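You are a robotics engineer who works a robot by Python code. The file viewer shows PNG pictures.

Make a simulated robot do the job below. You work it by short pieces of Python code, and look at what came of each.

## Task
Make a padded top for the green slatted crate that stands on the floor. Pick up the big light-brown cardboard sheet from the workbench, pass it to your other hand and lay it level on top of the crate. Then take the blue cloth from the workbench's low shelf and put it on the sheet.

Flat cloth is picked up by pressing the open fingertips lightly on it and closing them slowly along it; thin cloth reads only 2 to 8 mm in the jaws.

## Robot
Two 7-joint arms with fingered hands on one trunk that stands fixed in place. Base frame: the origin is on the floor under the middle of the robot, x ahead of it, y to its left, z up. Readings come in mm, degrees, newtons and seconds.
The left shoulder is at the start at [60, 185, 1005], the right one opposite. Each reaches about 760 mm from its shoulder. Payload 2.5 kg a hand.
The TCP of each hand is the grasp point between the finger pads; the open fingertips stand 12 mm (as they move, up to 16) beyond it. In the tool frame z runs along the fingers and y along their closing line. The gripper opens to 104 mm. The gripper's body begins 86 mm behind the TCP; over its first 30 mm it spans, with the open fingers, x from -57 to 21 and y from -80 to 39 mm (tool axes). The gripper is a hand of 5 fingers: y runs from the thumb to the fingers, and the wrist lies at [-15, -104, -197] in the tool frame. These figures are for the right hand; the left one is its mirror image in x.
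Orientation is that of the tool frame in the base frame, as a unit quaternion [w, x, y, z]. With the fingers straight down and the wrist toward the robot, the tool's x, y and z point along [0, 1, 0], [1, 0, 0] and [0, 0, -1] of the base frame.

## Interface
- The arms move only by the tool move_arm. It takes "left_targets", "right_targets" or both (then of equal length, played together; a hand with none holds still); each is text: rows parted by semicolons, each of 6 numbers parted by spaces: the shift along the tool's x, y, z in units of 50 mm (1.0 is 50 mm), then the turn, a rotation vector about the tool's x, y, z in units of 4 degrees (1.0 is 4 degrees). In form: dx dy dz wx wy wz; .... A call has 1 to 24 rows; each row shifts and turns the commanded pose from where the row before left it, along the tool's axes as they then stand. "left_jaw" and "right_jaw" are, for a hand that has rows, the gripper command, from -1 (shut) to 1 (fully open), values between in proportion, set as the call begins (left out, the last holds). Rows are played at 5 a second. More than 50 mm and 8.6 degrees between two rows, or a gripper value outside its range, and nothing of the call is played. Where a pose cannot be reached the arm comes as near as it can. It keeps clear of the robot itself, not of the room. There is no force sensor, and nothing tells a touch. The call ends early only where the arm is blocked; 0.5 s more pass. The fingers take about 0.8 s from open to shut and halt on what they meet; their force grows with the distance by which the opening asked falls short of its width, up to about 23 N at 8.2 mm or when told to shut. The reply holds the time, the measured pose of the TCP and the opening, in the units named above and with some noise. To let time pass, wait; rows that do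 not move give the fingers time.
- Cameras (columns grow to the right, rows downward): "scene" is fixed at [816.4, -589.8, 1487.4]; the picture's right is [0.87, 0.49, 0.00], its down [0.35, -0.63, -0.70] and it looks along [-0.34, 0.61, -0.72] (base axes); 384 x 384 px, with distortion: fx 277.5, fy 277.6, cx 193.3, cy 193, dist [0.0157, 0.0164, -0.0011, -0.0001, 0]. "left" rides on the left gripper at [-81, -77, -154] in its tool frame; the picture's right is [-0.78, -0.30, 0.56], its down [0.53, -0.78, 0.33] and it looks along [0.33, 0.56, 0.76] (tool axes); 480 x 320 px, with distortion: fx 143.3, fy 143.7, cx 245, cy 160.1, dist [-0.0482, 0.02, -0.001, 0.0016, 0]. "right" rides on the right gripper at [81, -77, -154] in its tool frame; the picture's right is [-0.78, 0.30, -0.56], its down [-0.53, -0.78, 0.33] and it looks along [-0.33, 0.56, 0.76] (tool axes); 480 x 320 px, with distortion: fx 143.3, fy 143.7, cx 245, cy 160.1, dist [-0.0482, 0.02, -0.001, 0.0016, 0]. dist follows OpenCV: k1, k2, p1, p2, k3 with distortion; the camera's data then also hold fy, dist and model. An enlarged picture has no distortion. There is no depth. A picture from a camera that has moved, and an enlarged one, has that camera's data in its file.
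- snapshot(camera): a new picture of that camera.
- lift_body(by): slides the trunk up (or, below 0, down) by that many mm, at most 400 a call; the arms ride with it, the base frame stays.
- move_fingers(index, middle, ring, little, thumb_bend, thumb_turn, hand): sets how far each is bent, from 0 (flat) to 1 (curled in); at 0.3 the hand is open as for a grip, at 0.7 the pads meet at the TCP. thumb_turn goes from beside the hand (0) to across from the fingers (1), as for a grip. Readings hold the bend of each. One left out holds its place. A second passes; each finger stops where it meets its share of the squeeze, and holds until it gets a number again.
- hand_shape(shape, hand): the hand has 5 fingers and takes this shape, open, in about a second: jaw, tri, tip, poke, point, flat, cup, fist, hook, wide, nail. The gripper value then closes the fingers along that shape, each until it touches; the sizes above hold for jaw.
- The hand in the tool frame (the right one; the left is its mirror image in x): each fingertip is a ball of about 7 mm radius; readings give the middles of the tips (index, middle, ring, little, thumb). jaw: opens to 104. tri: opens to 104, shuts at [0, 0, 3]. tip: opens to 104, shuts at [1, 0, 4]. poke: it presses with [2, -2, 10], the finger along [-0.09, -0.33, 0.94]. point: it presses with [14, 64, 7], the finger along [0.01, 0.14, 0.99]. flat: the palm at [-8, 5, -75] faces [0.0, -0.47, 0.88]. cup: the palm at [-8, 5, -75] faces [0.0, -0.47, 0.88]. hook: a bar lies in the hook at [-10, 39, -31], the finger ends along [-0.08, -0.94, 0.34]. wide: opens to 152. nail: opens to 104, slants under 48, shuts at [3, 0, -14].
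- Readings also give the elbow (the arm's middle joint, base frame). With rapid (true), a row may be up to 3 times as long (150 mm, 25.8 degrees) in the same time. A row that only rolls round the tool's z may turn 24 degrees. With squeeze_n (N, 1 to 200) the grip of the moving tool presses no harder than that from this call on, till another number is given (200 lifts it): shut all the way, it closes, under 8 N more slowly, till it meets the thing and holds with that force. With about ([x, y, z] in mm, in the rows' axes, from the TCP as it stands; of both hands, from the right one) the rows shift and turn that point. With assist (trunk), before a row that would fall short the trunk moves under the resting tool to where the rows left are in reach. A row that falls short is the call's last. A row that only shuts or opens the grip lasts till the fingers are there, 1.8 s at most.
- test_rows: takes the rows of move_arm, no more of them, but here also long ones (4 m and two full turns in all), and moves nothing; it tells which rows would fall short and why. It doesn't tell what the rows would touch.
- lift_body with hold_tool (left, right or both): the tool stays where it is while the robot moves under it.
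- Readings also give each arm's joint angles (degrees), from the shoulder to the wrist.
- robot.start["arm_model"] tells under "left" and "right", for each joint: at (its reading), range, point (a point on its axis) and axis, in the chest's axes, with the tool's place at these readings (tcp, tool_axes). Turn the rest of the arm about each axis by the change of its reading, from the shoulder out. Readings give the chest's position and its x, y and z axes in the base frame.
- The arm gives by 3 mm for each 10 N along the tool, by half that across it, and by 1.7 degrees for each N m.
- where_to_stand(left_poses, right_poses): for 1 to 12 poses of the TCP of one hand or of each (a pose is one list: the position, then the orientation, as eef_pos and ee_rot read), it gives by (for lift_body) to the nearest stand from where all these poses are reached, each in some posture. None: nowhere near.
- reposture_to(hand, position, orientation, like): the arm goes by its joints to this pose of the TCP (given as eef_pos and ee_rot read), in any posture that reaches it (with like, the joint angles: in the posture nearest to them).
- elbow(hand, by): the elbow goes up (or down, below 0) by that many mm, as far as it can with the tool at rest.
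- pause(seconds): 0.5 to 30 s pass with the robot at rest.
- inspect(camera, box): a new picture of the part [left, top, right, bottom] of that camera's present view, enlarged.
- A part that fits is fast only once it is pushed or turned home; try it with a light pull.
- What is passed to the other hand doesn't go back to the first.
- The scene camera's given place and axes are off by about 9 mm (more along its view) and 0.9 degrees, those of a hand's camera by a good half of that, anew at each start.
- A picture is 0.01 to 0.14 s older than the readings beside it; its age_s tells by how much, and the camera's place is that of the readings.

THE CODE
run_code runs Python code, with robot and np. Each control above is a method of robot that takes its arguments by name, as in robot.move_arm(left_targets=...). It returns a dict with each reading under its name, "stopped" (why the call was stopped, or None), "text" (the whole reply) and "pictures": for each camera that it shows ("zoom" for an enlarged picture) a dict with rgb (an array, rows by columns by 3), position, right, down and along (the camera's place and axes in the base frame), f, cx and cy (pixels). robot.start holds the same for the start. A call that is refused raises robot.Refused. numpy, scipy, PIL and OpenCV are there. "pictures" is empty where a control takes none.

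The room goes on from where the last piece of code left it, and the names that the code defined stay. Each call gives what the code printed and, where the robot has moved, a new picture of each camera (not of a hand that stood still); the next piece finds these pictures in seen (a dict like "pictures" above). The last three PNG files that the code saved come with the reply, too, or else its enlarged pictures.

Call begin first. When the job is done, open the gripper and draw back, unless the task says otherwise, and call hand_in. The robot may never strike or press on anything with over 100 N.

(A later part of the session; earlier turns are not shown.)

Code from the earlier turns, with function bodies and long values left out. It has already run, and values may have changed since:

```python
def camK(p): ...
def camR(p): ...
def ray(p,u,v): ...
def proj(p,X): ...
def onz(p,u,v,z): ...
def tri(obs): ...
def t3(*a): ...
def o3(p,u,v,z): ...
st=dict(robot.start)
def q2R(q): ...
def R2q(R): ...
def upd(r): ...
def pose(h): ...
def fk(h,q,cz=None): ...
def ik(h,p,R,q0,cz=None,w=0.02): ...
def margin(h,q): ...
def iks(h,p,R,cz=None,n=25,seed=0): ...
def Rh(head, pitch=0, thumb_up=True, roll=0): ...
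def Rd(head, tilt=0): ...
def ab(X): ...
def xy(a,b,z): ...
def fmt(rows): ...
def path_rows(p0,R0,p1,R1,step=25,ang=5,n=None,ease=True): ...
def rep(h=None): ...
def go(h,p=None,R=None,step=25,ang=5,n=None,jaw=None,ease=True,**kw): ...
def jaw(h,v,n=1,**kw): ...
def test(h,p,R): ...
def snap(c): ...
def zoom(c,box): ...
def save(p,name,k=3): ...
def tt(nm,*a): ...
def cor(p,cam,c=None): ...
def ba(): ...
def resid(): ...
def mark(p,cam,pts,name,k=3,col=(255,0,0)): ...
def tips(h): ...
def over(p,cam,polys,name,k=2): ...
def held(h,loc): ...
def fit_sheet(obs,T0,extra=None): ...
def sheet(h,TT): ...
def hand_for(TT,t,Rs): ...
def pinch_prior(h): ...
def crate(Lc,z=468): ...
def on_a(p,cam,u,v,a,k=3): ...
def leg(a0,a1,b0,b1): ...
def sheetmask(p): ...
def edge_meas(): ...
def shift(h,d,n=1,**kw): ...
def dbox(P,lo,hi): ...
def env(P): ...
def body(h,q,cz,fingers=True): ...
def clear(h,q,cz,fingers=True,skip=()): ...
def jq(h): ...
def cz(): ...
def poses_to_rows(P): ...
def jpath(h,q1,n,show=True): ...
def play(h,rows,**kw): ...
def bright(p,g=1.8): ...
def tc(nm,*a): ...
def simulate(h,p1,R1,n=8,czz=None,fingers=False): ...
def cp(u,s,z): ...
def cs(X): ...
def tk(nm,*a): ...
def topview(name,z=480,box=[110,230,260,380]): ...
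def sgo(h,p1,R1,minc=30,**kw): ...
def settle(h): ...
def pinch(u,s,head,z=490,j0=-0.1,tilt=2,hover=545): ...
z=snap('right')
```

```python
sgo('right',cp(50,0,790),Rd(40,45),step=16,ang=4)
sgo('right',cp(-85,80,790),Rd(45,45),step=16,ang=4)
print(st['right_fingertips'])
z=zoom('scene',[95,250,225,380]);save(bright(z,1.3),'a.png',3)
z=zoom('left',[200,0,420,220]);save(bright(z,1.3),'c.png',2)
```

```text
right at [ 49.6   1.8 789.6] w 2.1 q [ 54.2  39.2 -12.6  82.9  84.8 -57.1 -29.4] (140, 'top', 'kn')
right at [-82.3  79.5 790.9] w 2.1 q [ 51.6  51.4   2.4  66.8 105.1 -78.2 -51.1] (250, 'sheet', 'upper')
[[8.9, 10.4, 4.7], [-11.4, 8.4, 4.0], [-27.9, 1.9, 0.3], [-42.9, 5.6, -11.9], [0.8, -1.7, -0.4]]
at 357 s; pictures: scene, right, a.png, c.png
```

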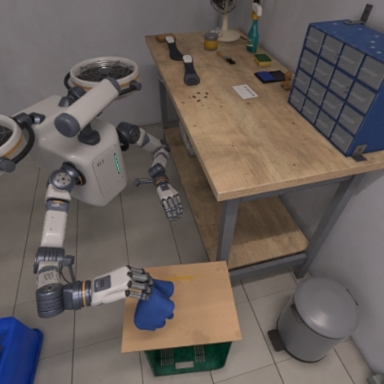

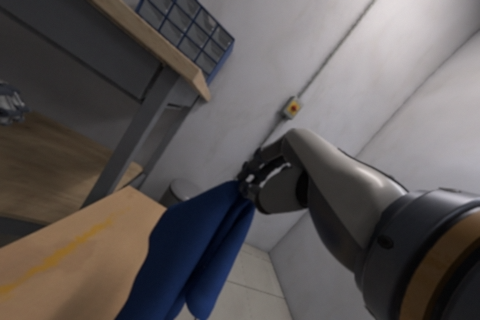

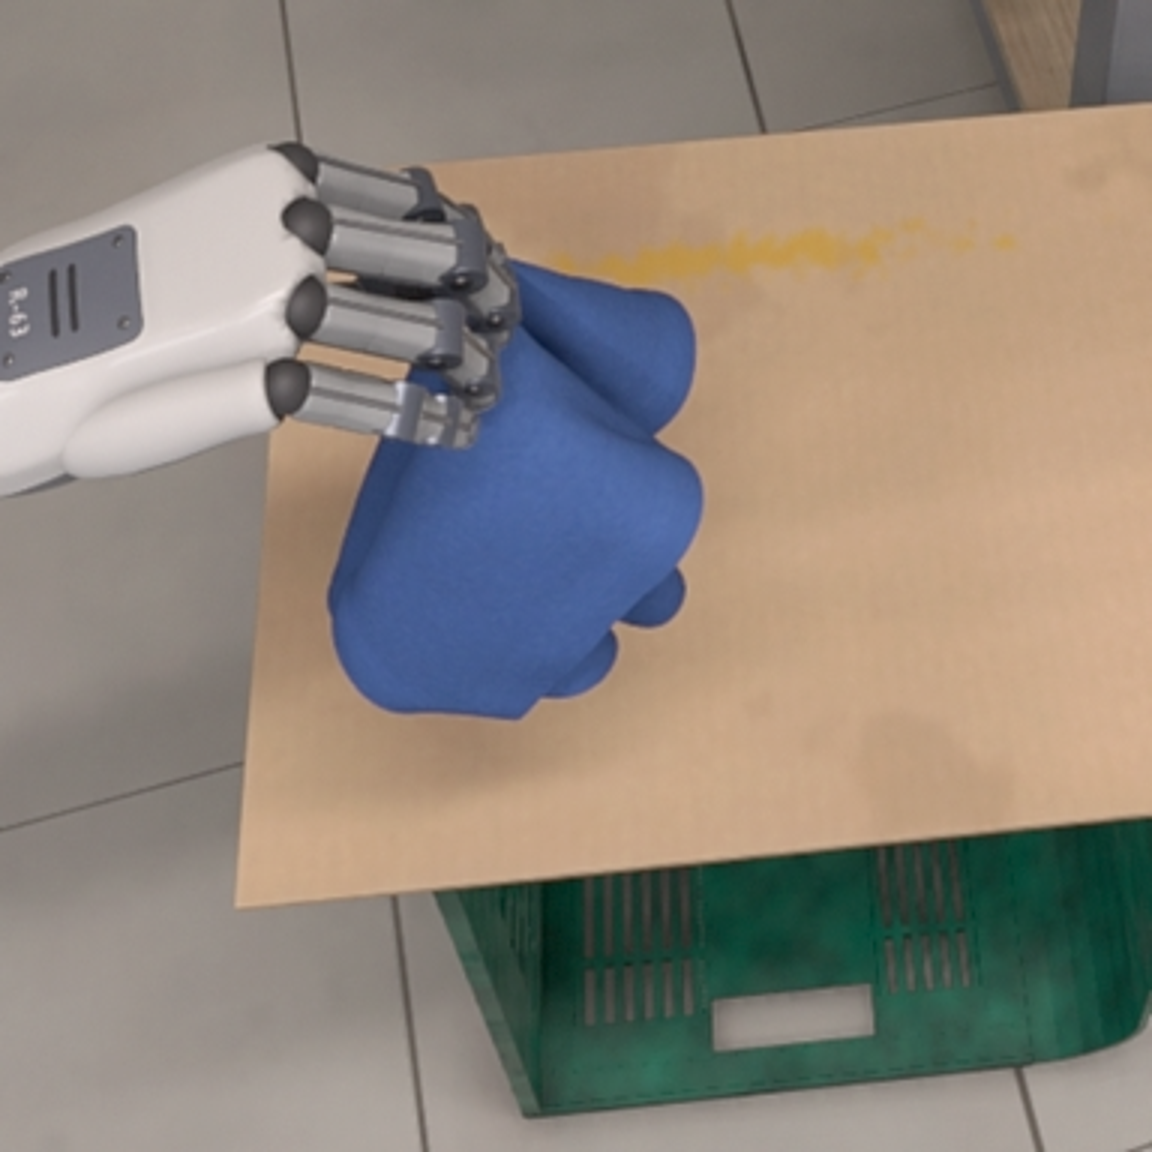

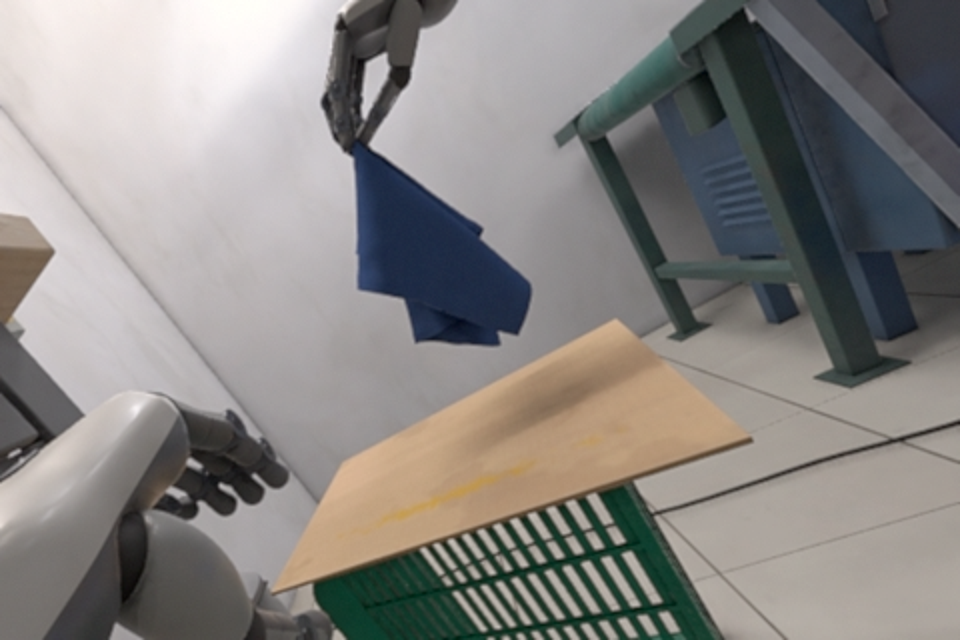

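```python
sgo('right',cp(-75,72,730),Rd(48,45),step=10,ang=4)
sgo('right',cp(-20,35,675),Rd(52,45),step=10,ang=4)
sgo('right',cp(80,-35,630),Rd(58,45),step=10,ang=4)
print(st['right_fingertips'])
ZS=topview('a.png')
z=zoom('left',[200,50,380,230]);save(bright(z,1.3),'c.png',2)
```

```text
right at [-76.7  73.8 729.1] w 2.1 q [ 43.   49.1   3.9  65.9 108.4 -77.1 -59.3] (232, 'sheet', 'upper')
right at [-20.5  34.3 675. ] w 2.1 q [ 41.   40.    0.1  65.8 105.6 -73.4 -64.9] (190, 'sheet', 'upper')
right at [ 79.5 -35.  630.9] w 2.1 q [ 47.5  25.   -8.5  56.5  99.3 -68.3 -72.1] (142, 'sheet', 'upper')
[[8.9, 10.4, 4.7], [-11.1, 8.4, 3.3], [-27.9, 1.9, 0.3], [-42.9, 5.6, -11.9], [1.9, -1.8, 0.0]]
cloth area frac 0.17400390625
at 369 s; pictures: scene, right, a.png, c.png
```

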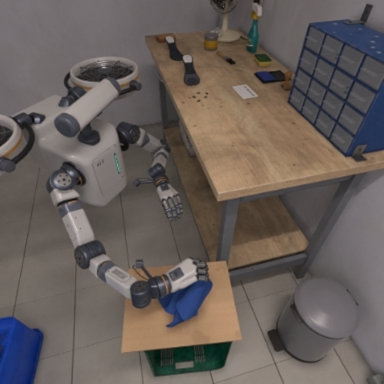

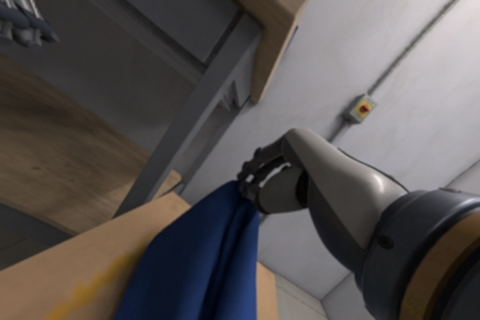

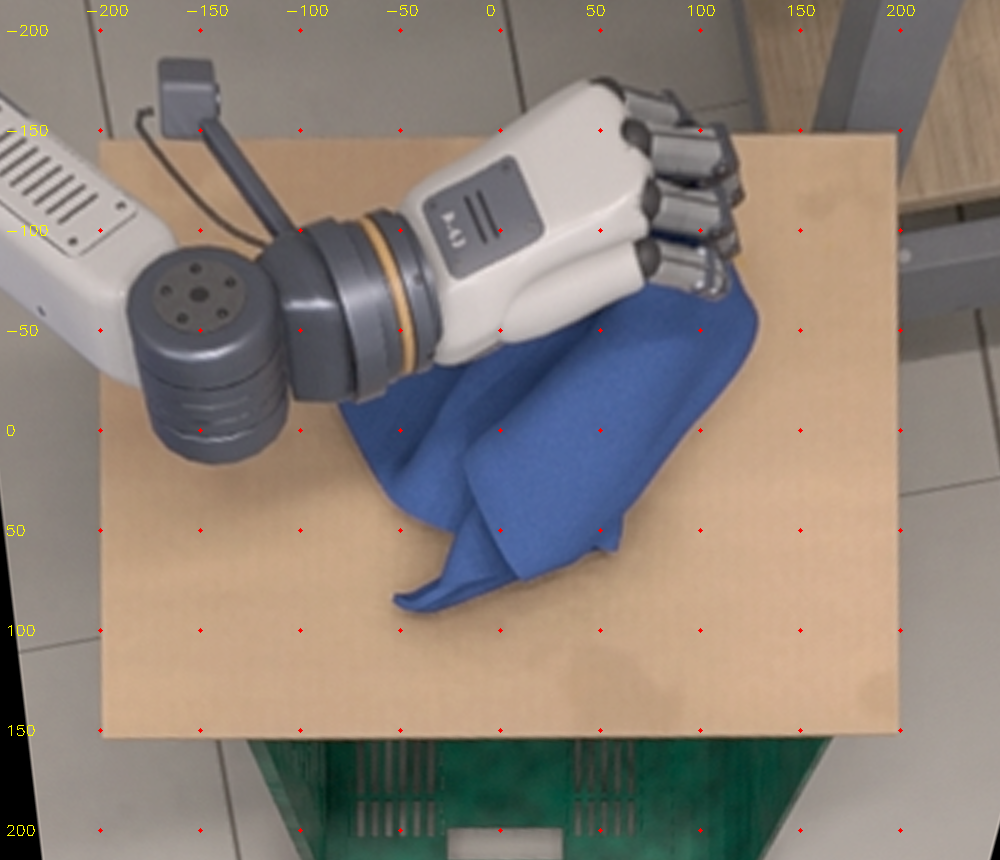

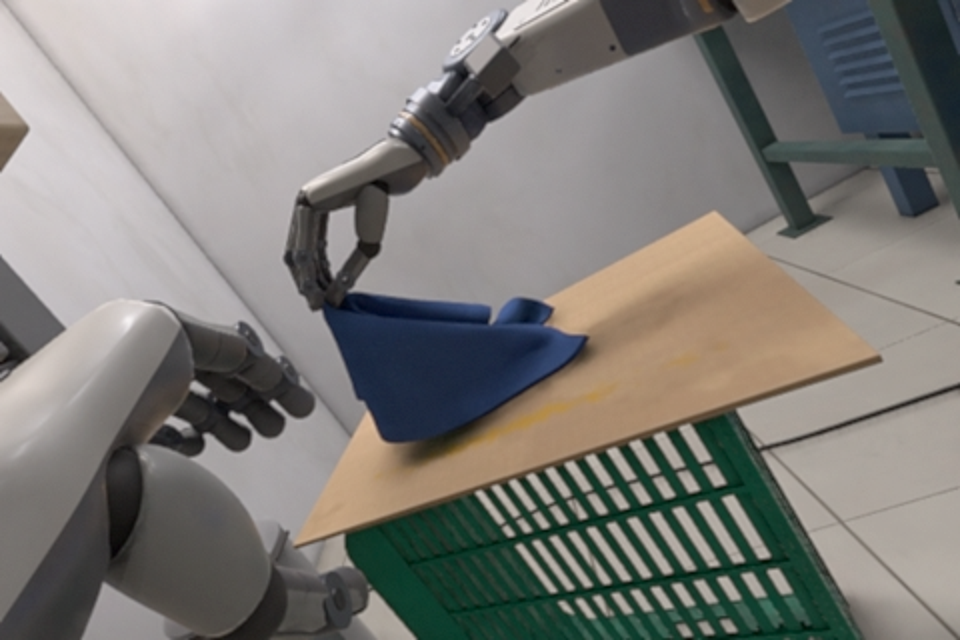

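```python
sgo('right',cp(90,-50,575),Rd(58,38),step=8,ang=4)
sgo('right',cp(70,-45,522),Rd(58,22),step=8,ang=4)
jaw('right',-0.2,n=4)
p,R=pose('right');sgo('right',p+[0,0,75],R,step=15)
sgo('right',cp(-200,60,640),Rd(25,5),step=30,ang=6)
ZS=topview('a.png')
z=zoom('scene',[135,255,225,345]);save(bright(z,1.3),'b.png',3)
z=zoom('left',[230,90,370,230]);save(bright(z,1.3),'c.png',2)
```

```text
right at [ 90.  -50.9 575.6] w 2.1 q [ 45.9  22.7 -12.5  54.6  94.  -65.5 -73.1] (102, 'sheet', 'th')
right at [ 69.3 -44.2 521.8] w 2.1 q [ 48.4  25.4 -23.   53.2  85.8 -65.4 -65.7] (66, 'sheet', 'th')
right at [ 70.2 -44.4 596.8] w 41.0 q [ 53.4  28.4 -23.2  61.5  84.  -70.7 -54. ] (140, 'sheet', 'th')
right at [-199.9   58.9  639.4] w 41.0 q [  5.5  73.1  15.4  97.7  90.2 -73.  -21. ] (201, 'sheet', 'th')
cloth area frac 0.259892578125
at 381 s; pictures: scene, right, a.png, b.png, c.png
```

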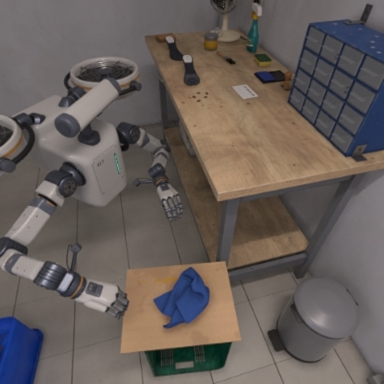

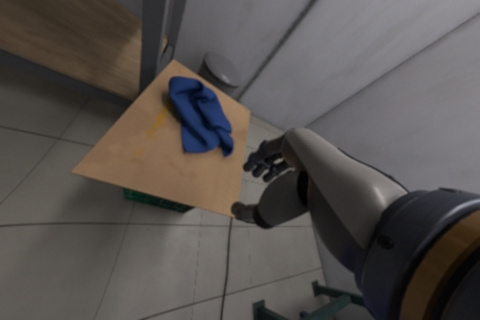

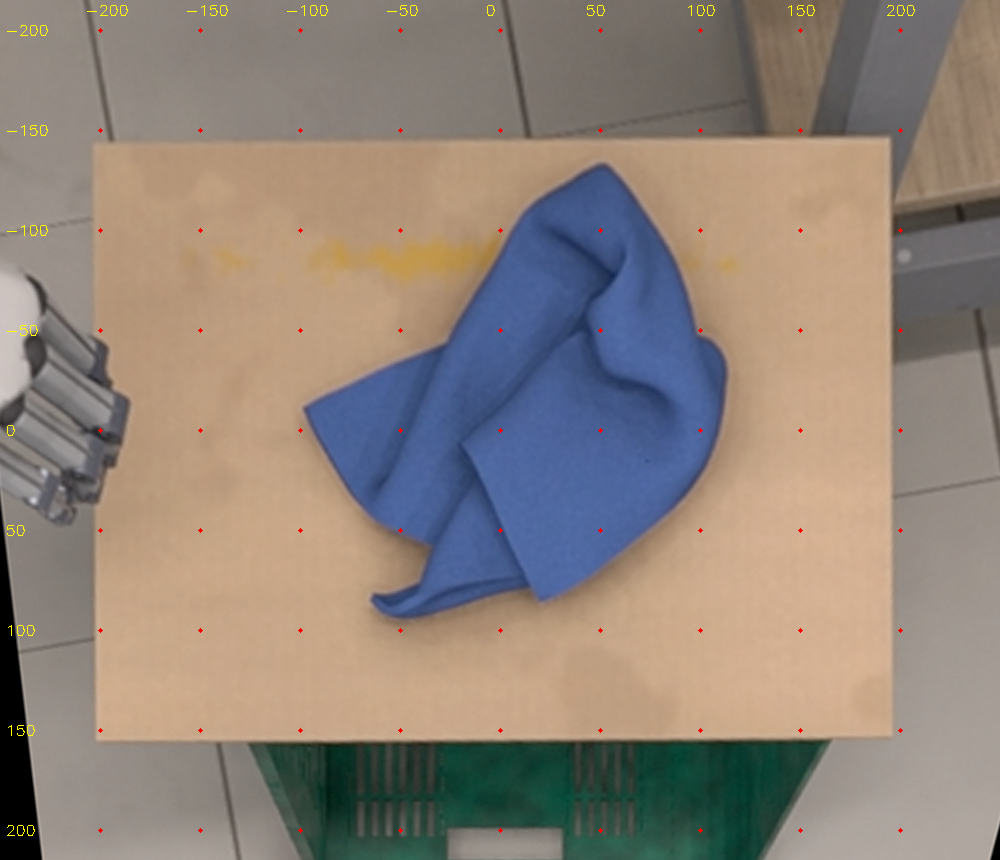

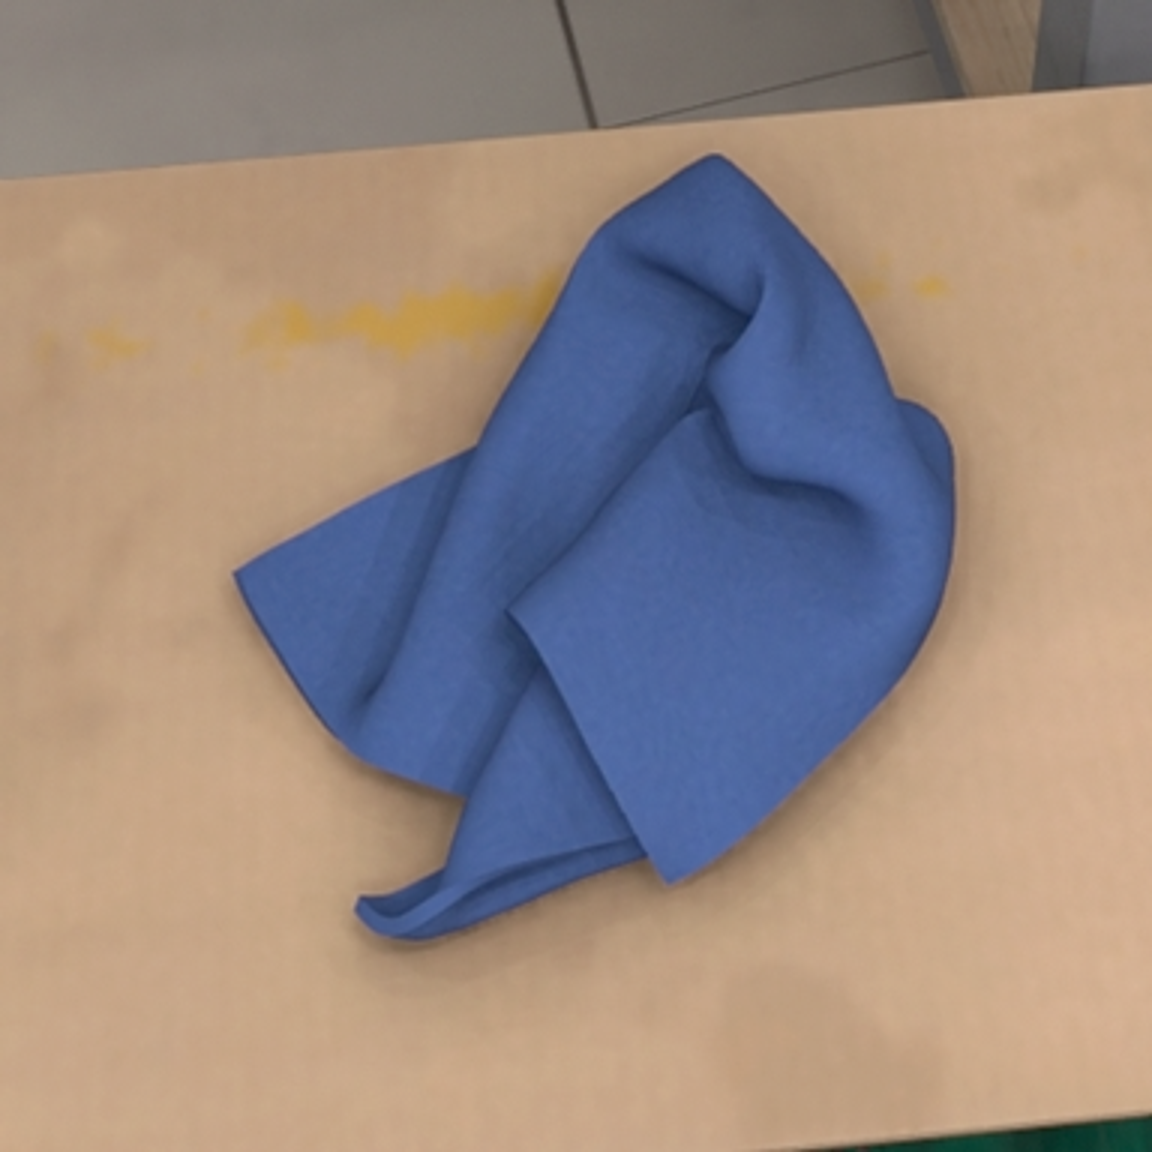

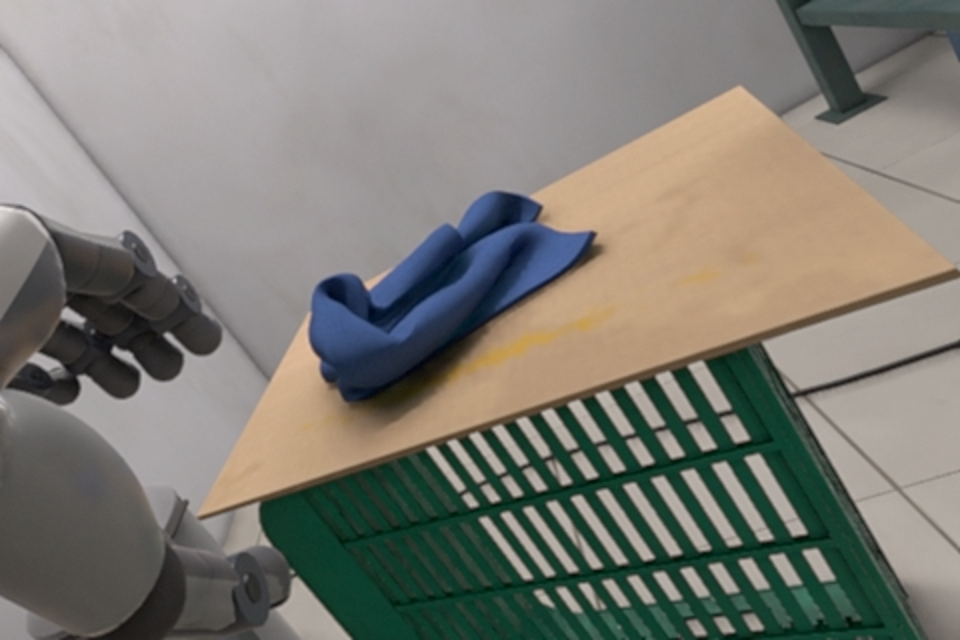

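```python
ZS=zoom('scene',[135,255,225,345]);ZR=zoom('right',[150,65,260,175]);ZL=zoom('left',[260,120,330,190])
save(bright(ZR,1.3),'a.png',3);save(bright(ZL,1.3),'b.png',3)
```

```text
at 381 s; pictures: a.png, b.png
```

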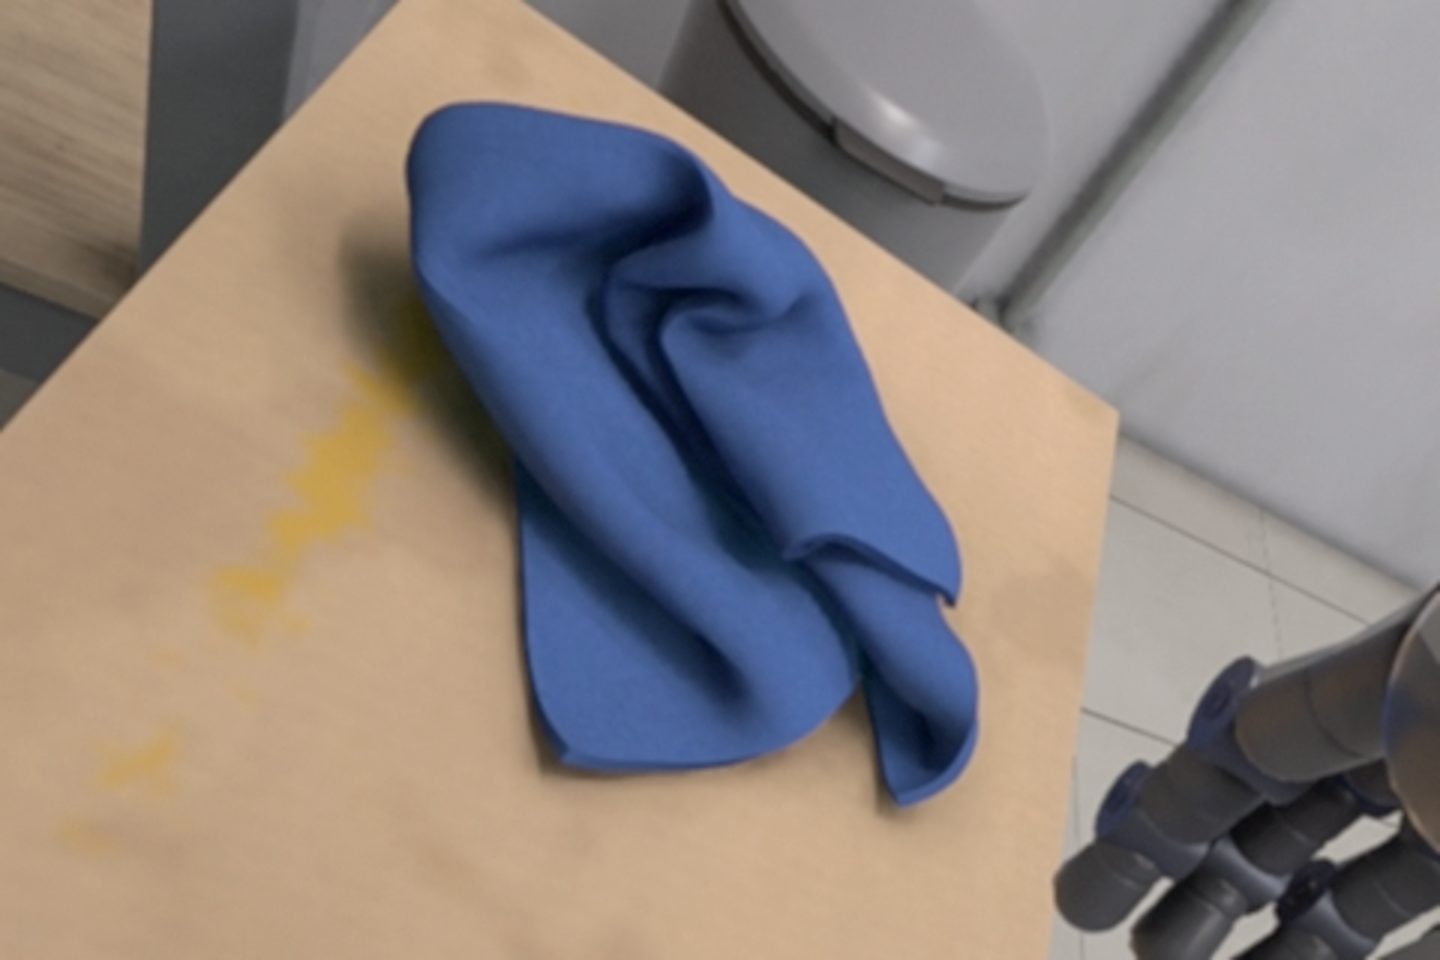

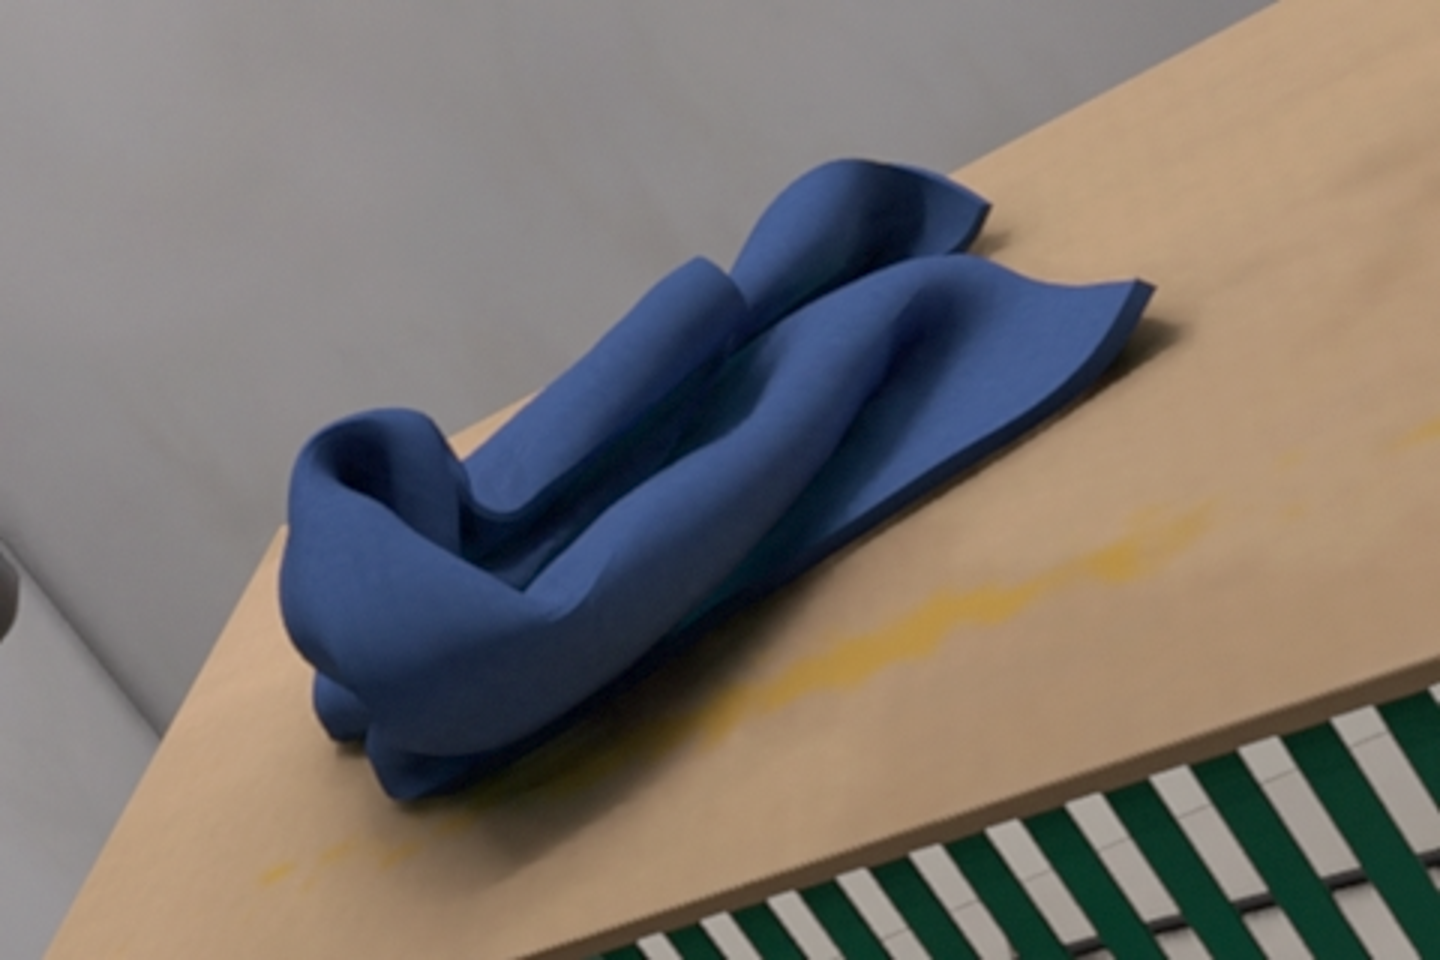

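```python
tk('BL',(ZS,'scene',3,672,883),(ZR,'right',3,955,605))
tk('foldtop',(ZS,'scene',3,510,608),(ZR,'right',3,788,553))
tk('FR',(ZS,'scene',3,234,573),(ZR,'right',3,565,760),(ZL,'left',3,1148,282))
tk('BR',(ZS,'scene',3,355,905),(ZR,'right',3,897,803),(ZL,'left',3,990,205))
tk('peak',(ZS,'scene',3,718,153),(ZR,'right',3,425,125),(ZL,'left',3,355,685))
```

```text
BL [ 631.3 -281.1  489.2] us [ 22.2  87.5 489.2] err [1.9 1.9]
foldtop [ 560.1 -250.   515.5] us [-18.3  21.2 515.5] err [0.4 0.4]
FR [ 478.9 -269.6  486.6] us [-96.2  -9.2 486.6] err [1.6 1.1 0.7]
BR [ 559.8 -327.4  484.9] us [-62.9  84.6 484.9] err [1.8 1.9 0.4]
peak [ 542.  -102.4  522.1] us [  51.3 -110.2  522.1] err [1.  0.3 0.8]
at 381 s; pictures: none, as the robot has not moved
```

```python
sgo('right',cp(-20,45,600),Rd(-20,-8),step=30,ang=6)
pinch(28,42,-25,z=501,j0=-0.2,tilt=-9,hover=560)
ZS=topview('a.png')
```

```text
right at [-20.8  46.4 599.9] w 41.0 q [ 61.5  35.3 -36.8  75.7  36.6 -92.6  36.7] (149, 'top', 'cam')
right at [ 29.8  40.5 560.3] w 41.0 q [ 64.4  24.6 -40.4  59.   30.3 -85.4  40.6] (115, 'sheet', 'kn')
right at [ 28.   43.6 509.2] w 40.9 q [ 59.8  23.6 -40.8  55.5  28.4 -78.4  41.4] (65, 'sheet', 'kn')
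right at [ 27.9  42.4 501.4] w 39.7 q [ 59.1  23.3 -40.9  54.9  28.3 -77.1  41.1] (57, 'sheet', 'kn')
[array([ 47.3,  62.6, 492.7]), array([ 32.3,  71.7, 493. ]), array([ 17.7,  80.6, 495.7]), array([  7. ,  91.5, 509.9]), array([ 13.6,  17.3, 502.9])]
13.2 [[5.6, 14.9, 4.1], [-11.3, 14.0, 4.1], [-28.0, 10.6, 0.6], [-43.0, 11.3, -12.8], [0.5, -11.1, 1.8]]
right at [ 28.3  41.7 531.4] w 10.1 q [ 61.   24.2 -40.   58.2  28.9 -81.8  40.9] (86, 'sheet', 'kn')
[[6.7, 14.1, 3.4], [-10.9, 13.5, 3.9], [-28.0, 7.8, 0.0], [-41.6, 8.6, -13.6], [0.5, -11.1, 1.8]]
cloth area frac 0.12152099609375
at 393 s; pictures: scene, right, b.png, c.png, a.png
```

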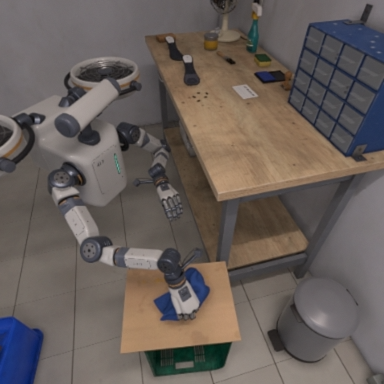

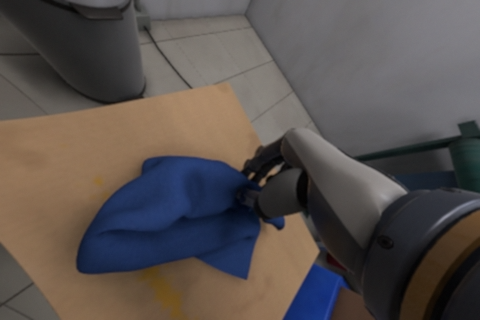

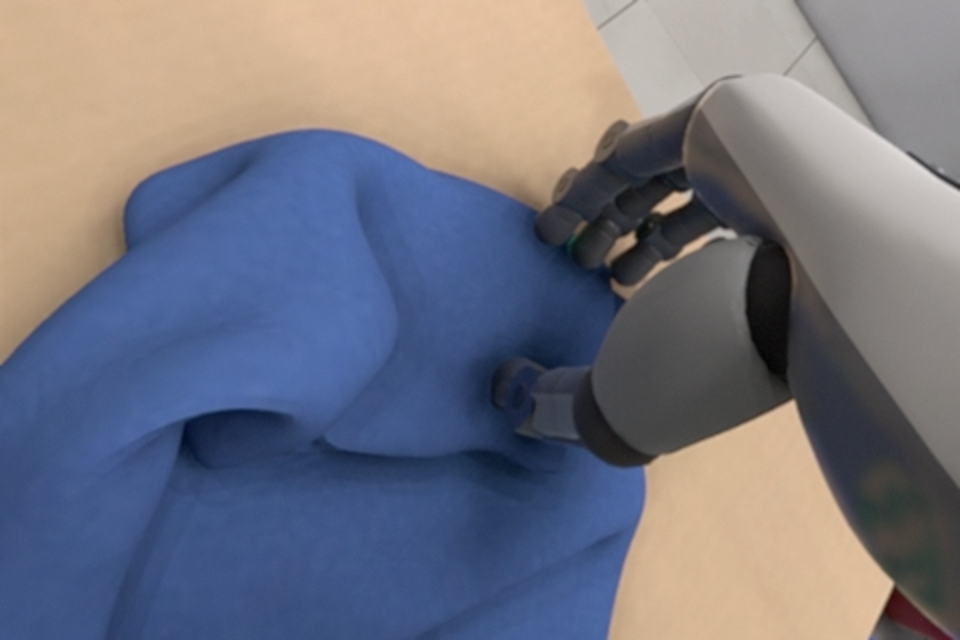

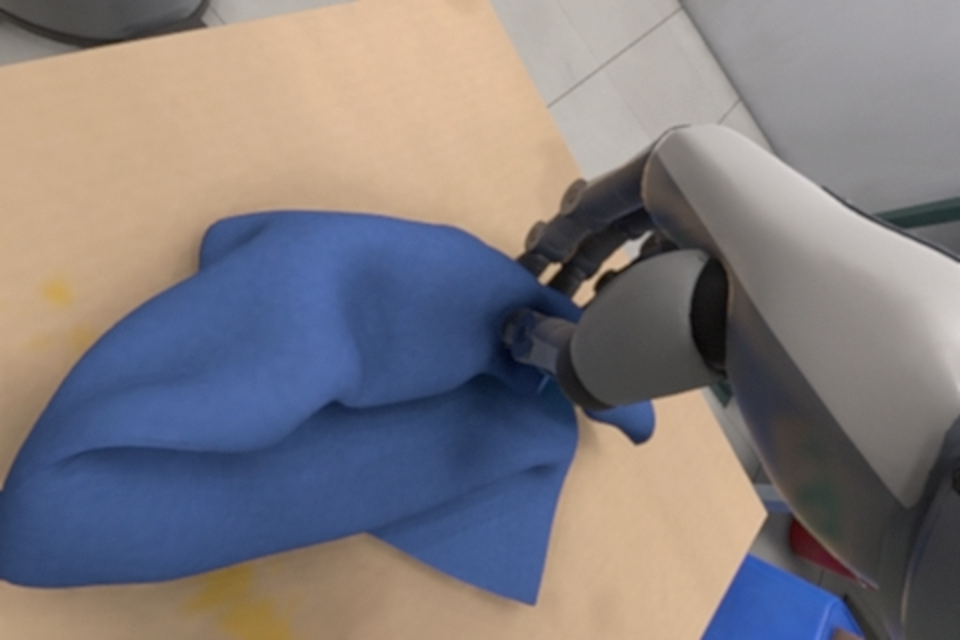

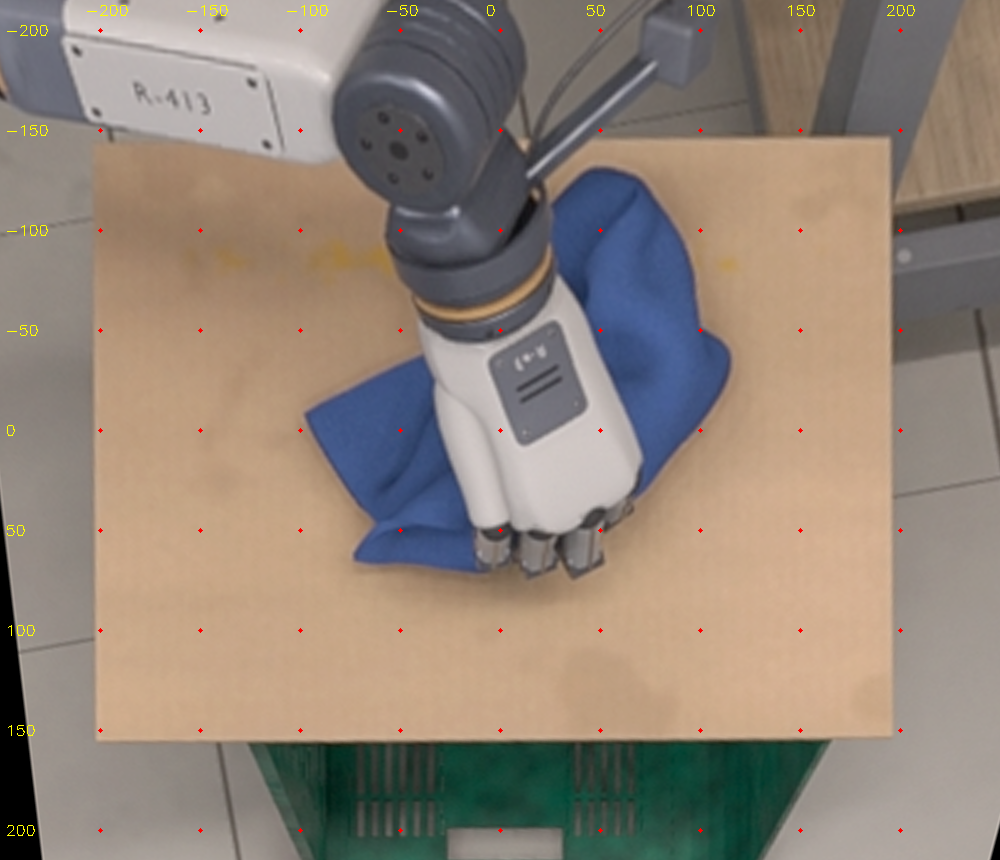

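```python
sgo('right',cp(85,80,535),Rd(0,18),step=10,ang=4)
ZS=topview('a.png')
zz=zoom('right',[90,80,350,320]);save(bright(zz,1.3),'b.png',2)
z=zoom('left',[230,90,370,230]);save(bright(z,1.3),'c.png',2)
```

```text
right at [ 82.3  79.4 533.4] w 9.5 q [ 53.6  30.2 -42.1  61.4  31.1 -43.7  23.1] (80, 'sheet', 'th')
cloth area frac 0.14882568359375
at 396 s; pictures: scene, right, a.png, b.png, c.png
```

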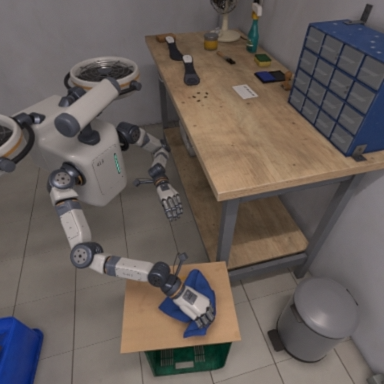

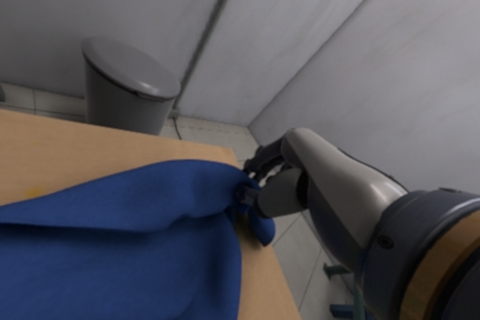

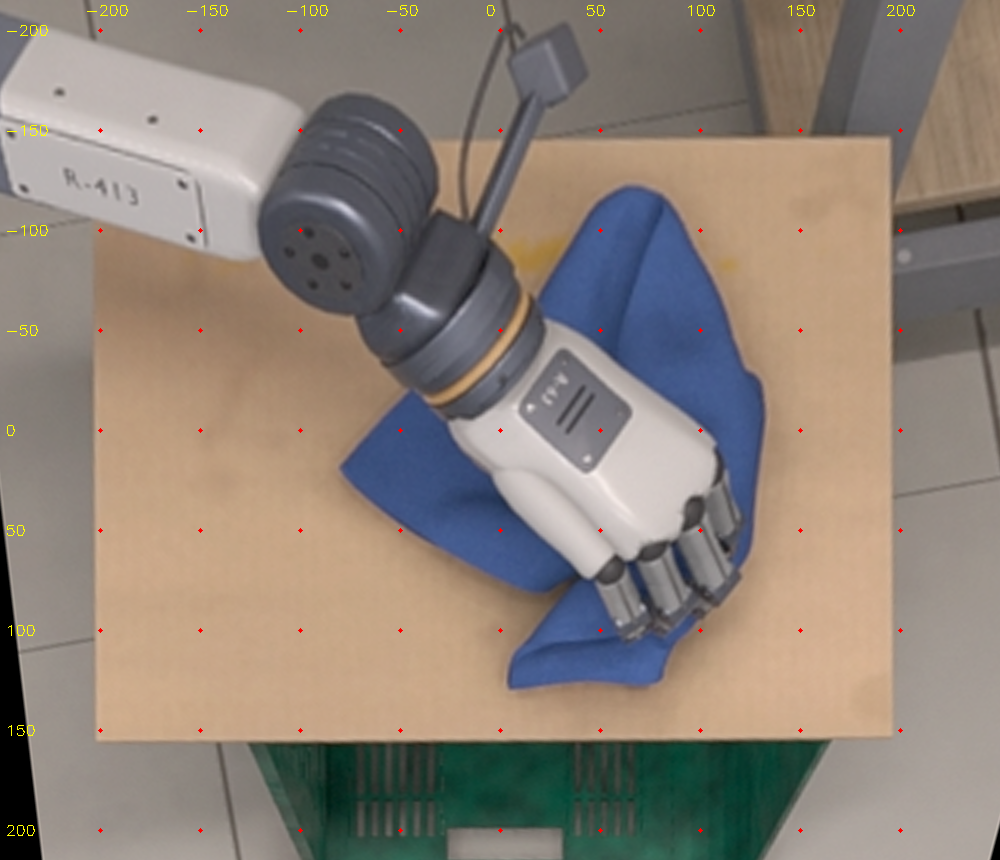

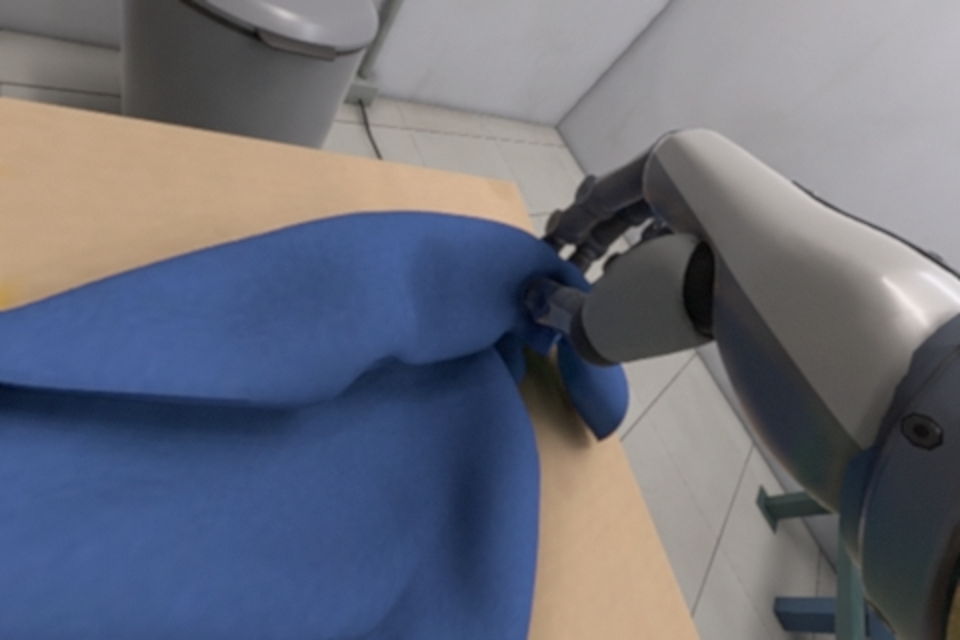

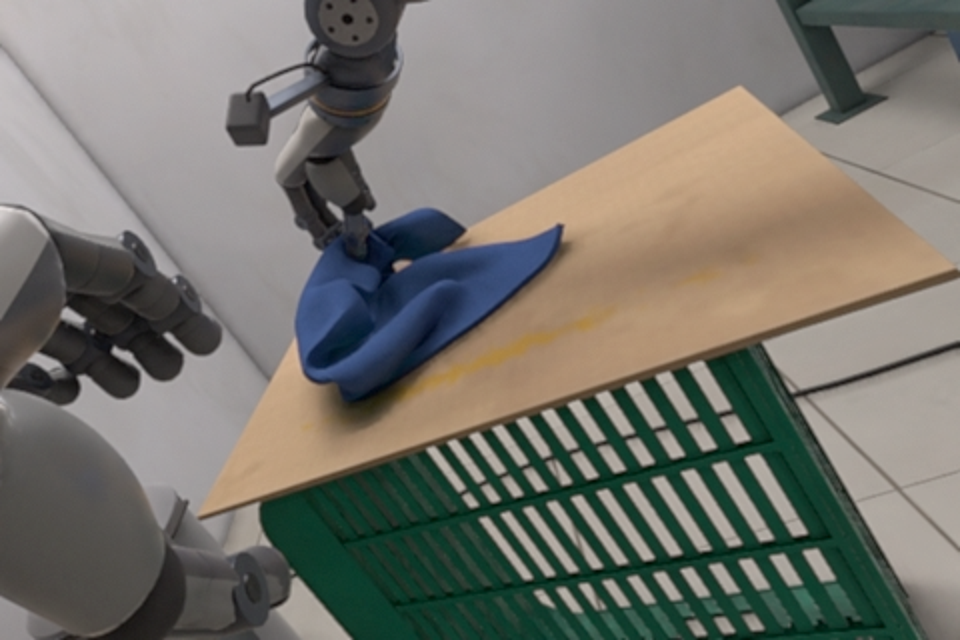

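```python
sgo('right',cp(120,70,530),Rd(-3,25),step=10,ang=4)
sgo('right',cp(120,70,518),Rd(-3,22),step=6,ang=4)
jaw('right',-0.2,n=4)
p,R=pose('right');sgo('right',p+[0,0,75],R,step=15)
sgo('right',cp(-180,60,640),Rd(25,5),step=30,ang=6)
ZS=topview('a.png')
ZS=zoom('scene',[145,265,235,355]);ZR=zoom('right',[150,65,270,185]);ZL=zoom('left',[255,115,335,195])
save(bright(ZS,1.3),'b.png',3);save(bright(ZR,1.3),'c.png',3)
```

```text
right at [119.4  70.7 530.4] w 9.0 q [ 52.5  22.9 -40.7  56.6  14.5 -36.9  33.8] (71, 'sheet', 'th')
right at [120.5  69.5 518.5] w 9.0 q [ 54.5  21.3 -41.6  51.9  18.3 -37.4  30.8] (62, 'sheet', 'th')
right at [121.7  69.4 592.5] w 42.3 q [ 59.3  24.  -39.8  60.6  22.4 -49.1  28.2] (133, 'leg', 'cam')
right at [-180.1   60.9  640.2] w 42.3 q [ 27.8  86.1 -19.9  96.3 100.9 -58.2 -20. ] (198, 'sheet', 'th')
cloth area frac 0.36772216796875
at 405 s; pictures: scene, right, a.png, b.png, c.png
```

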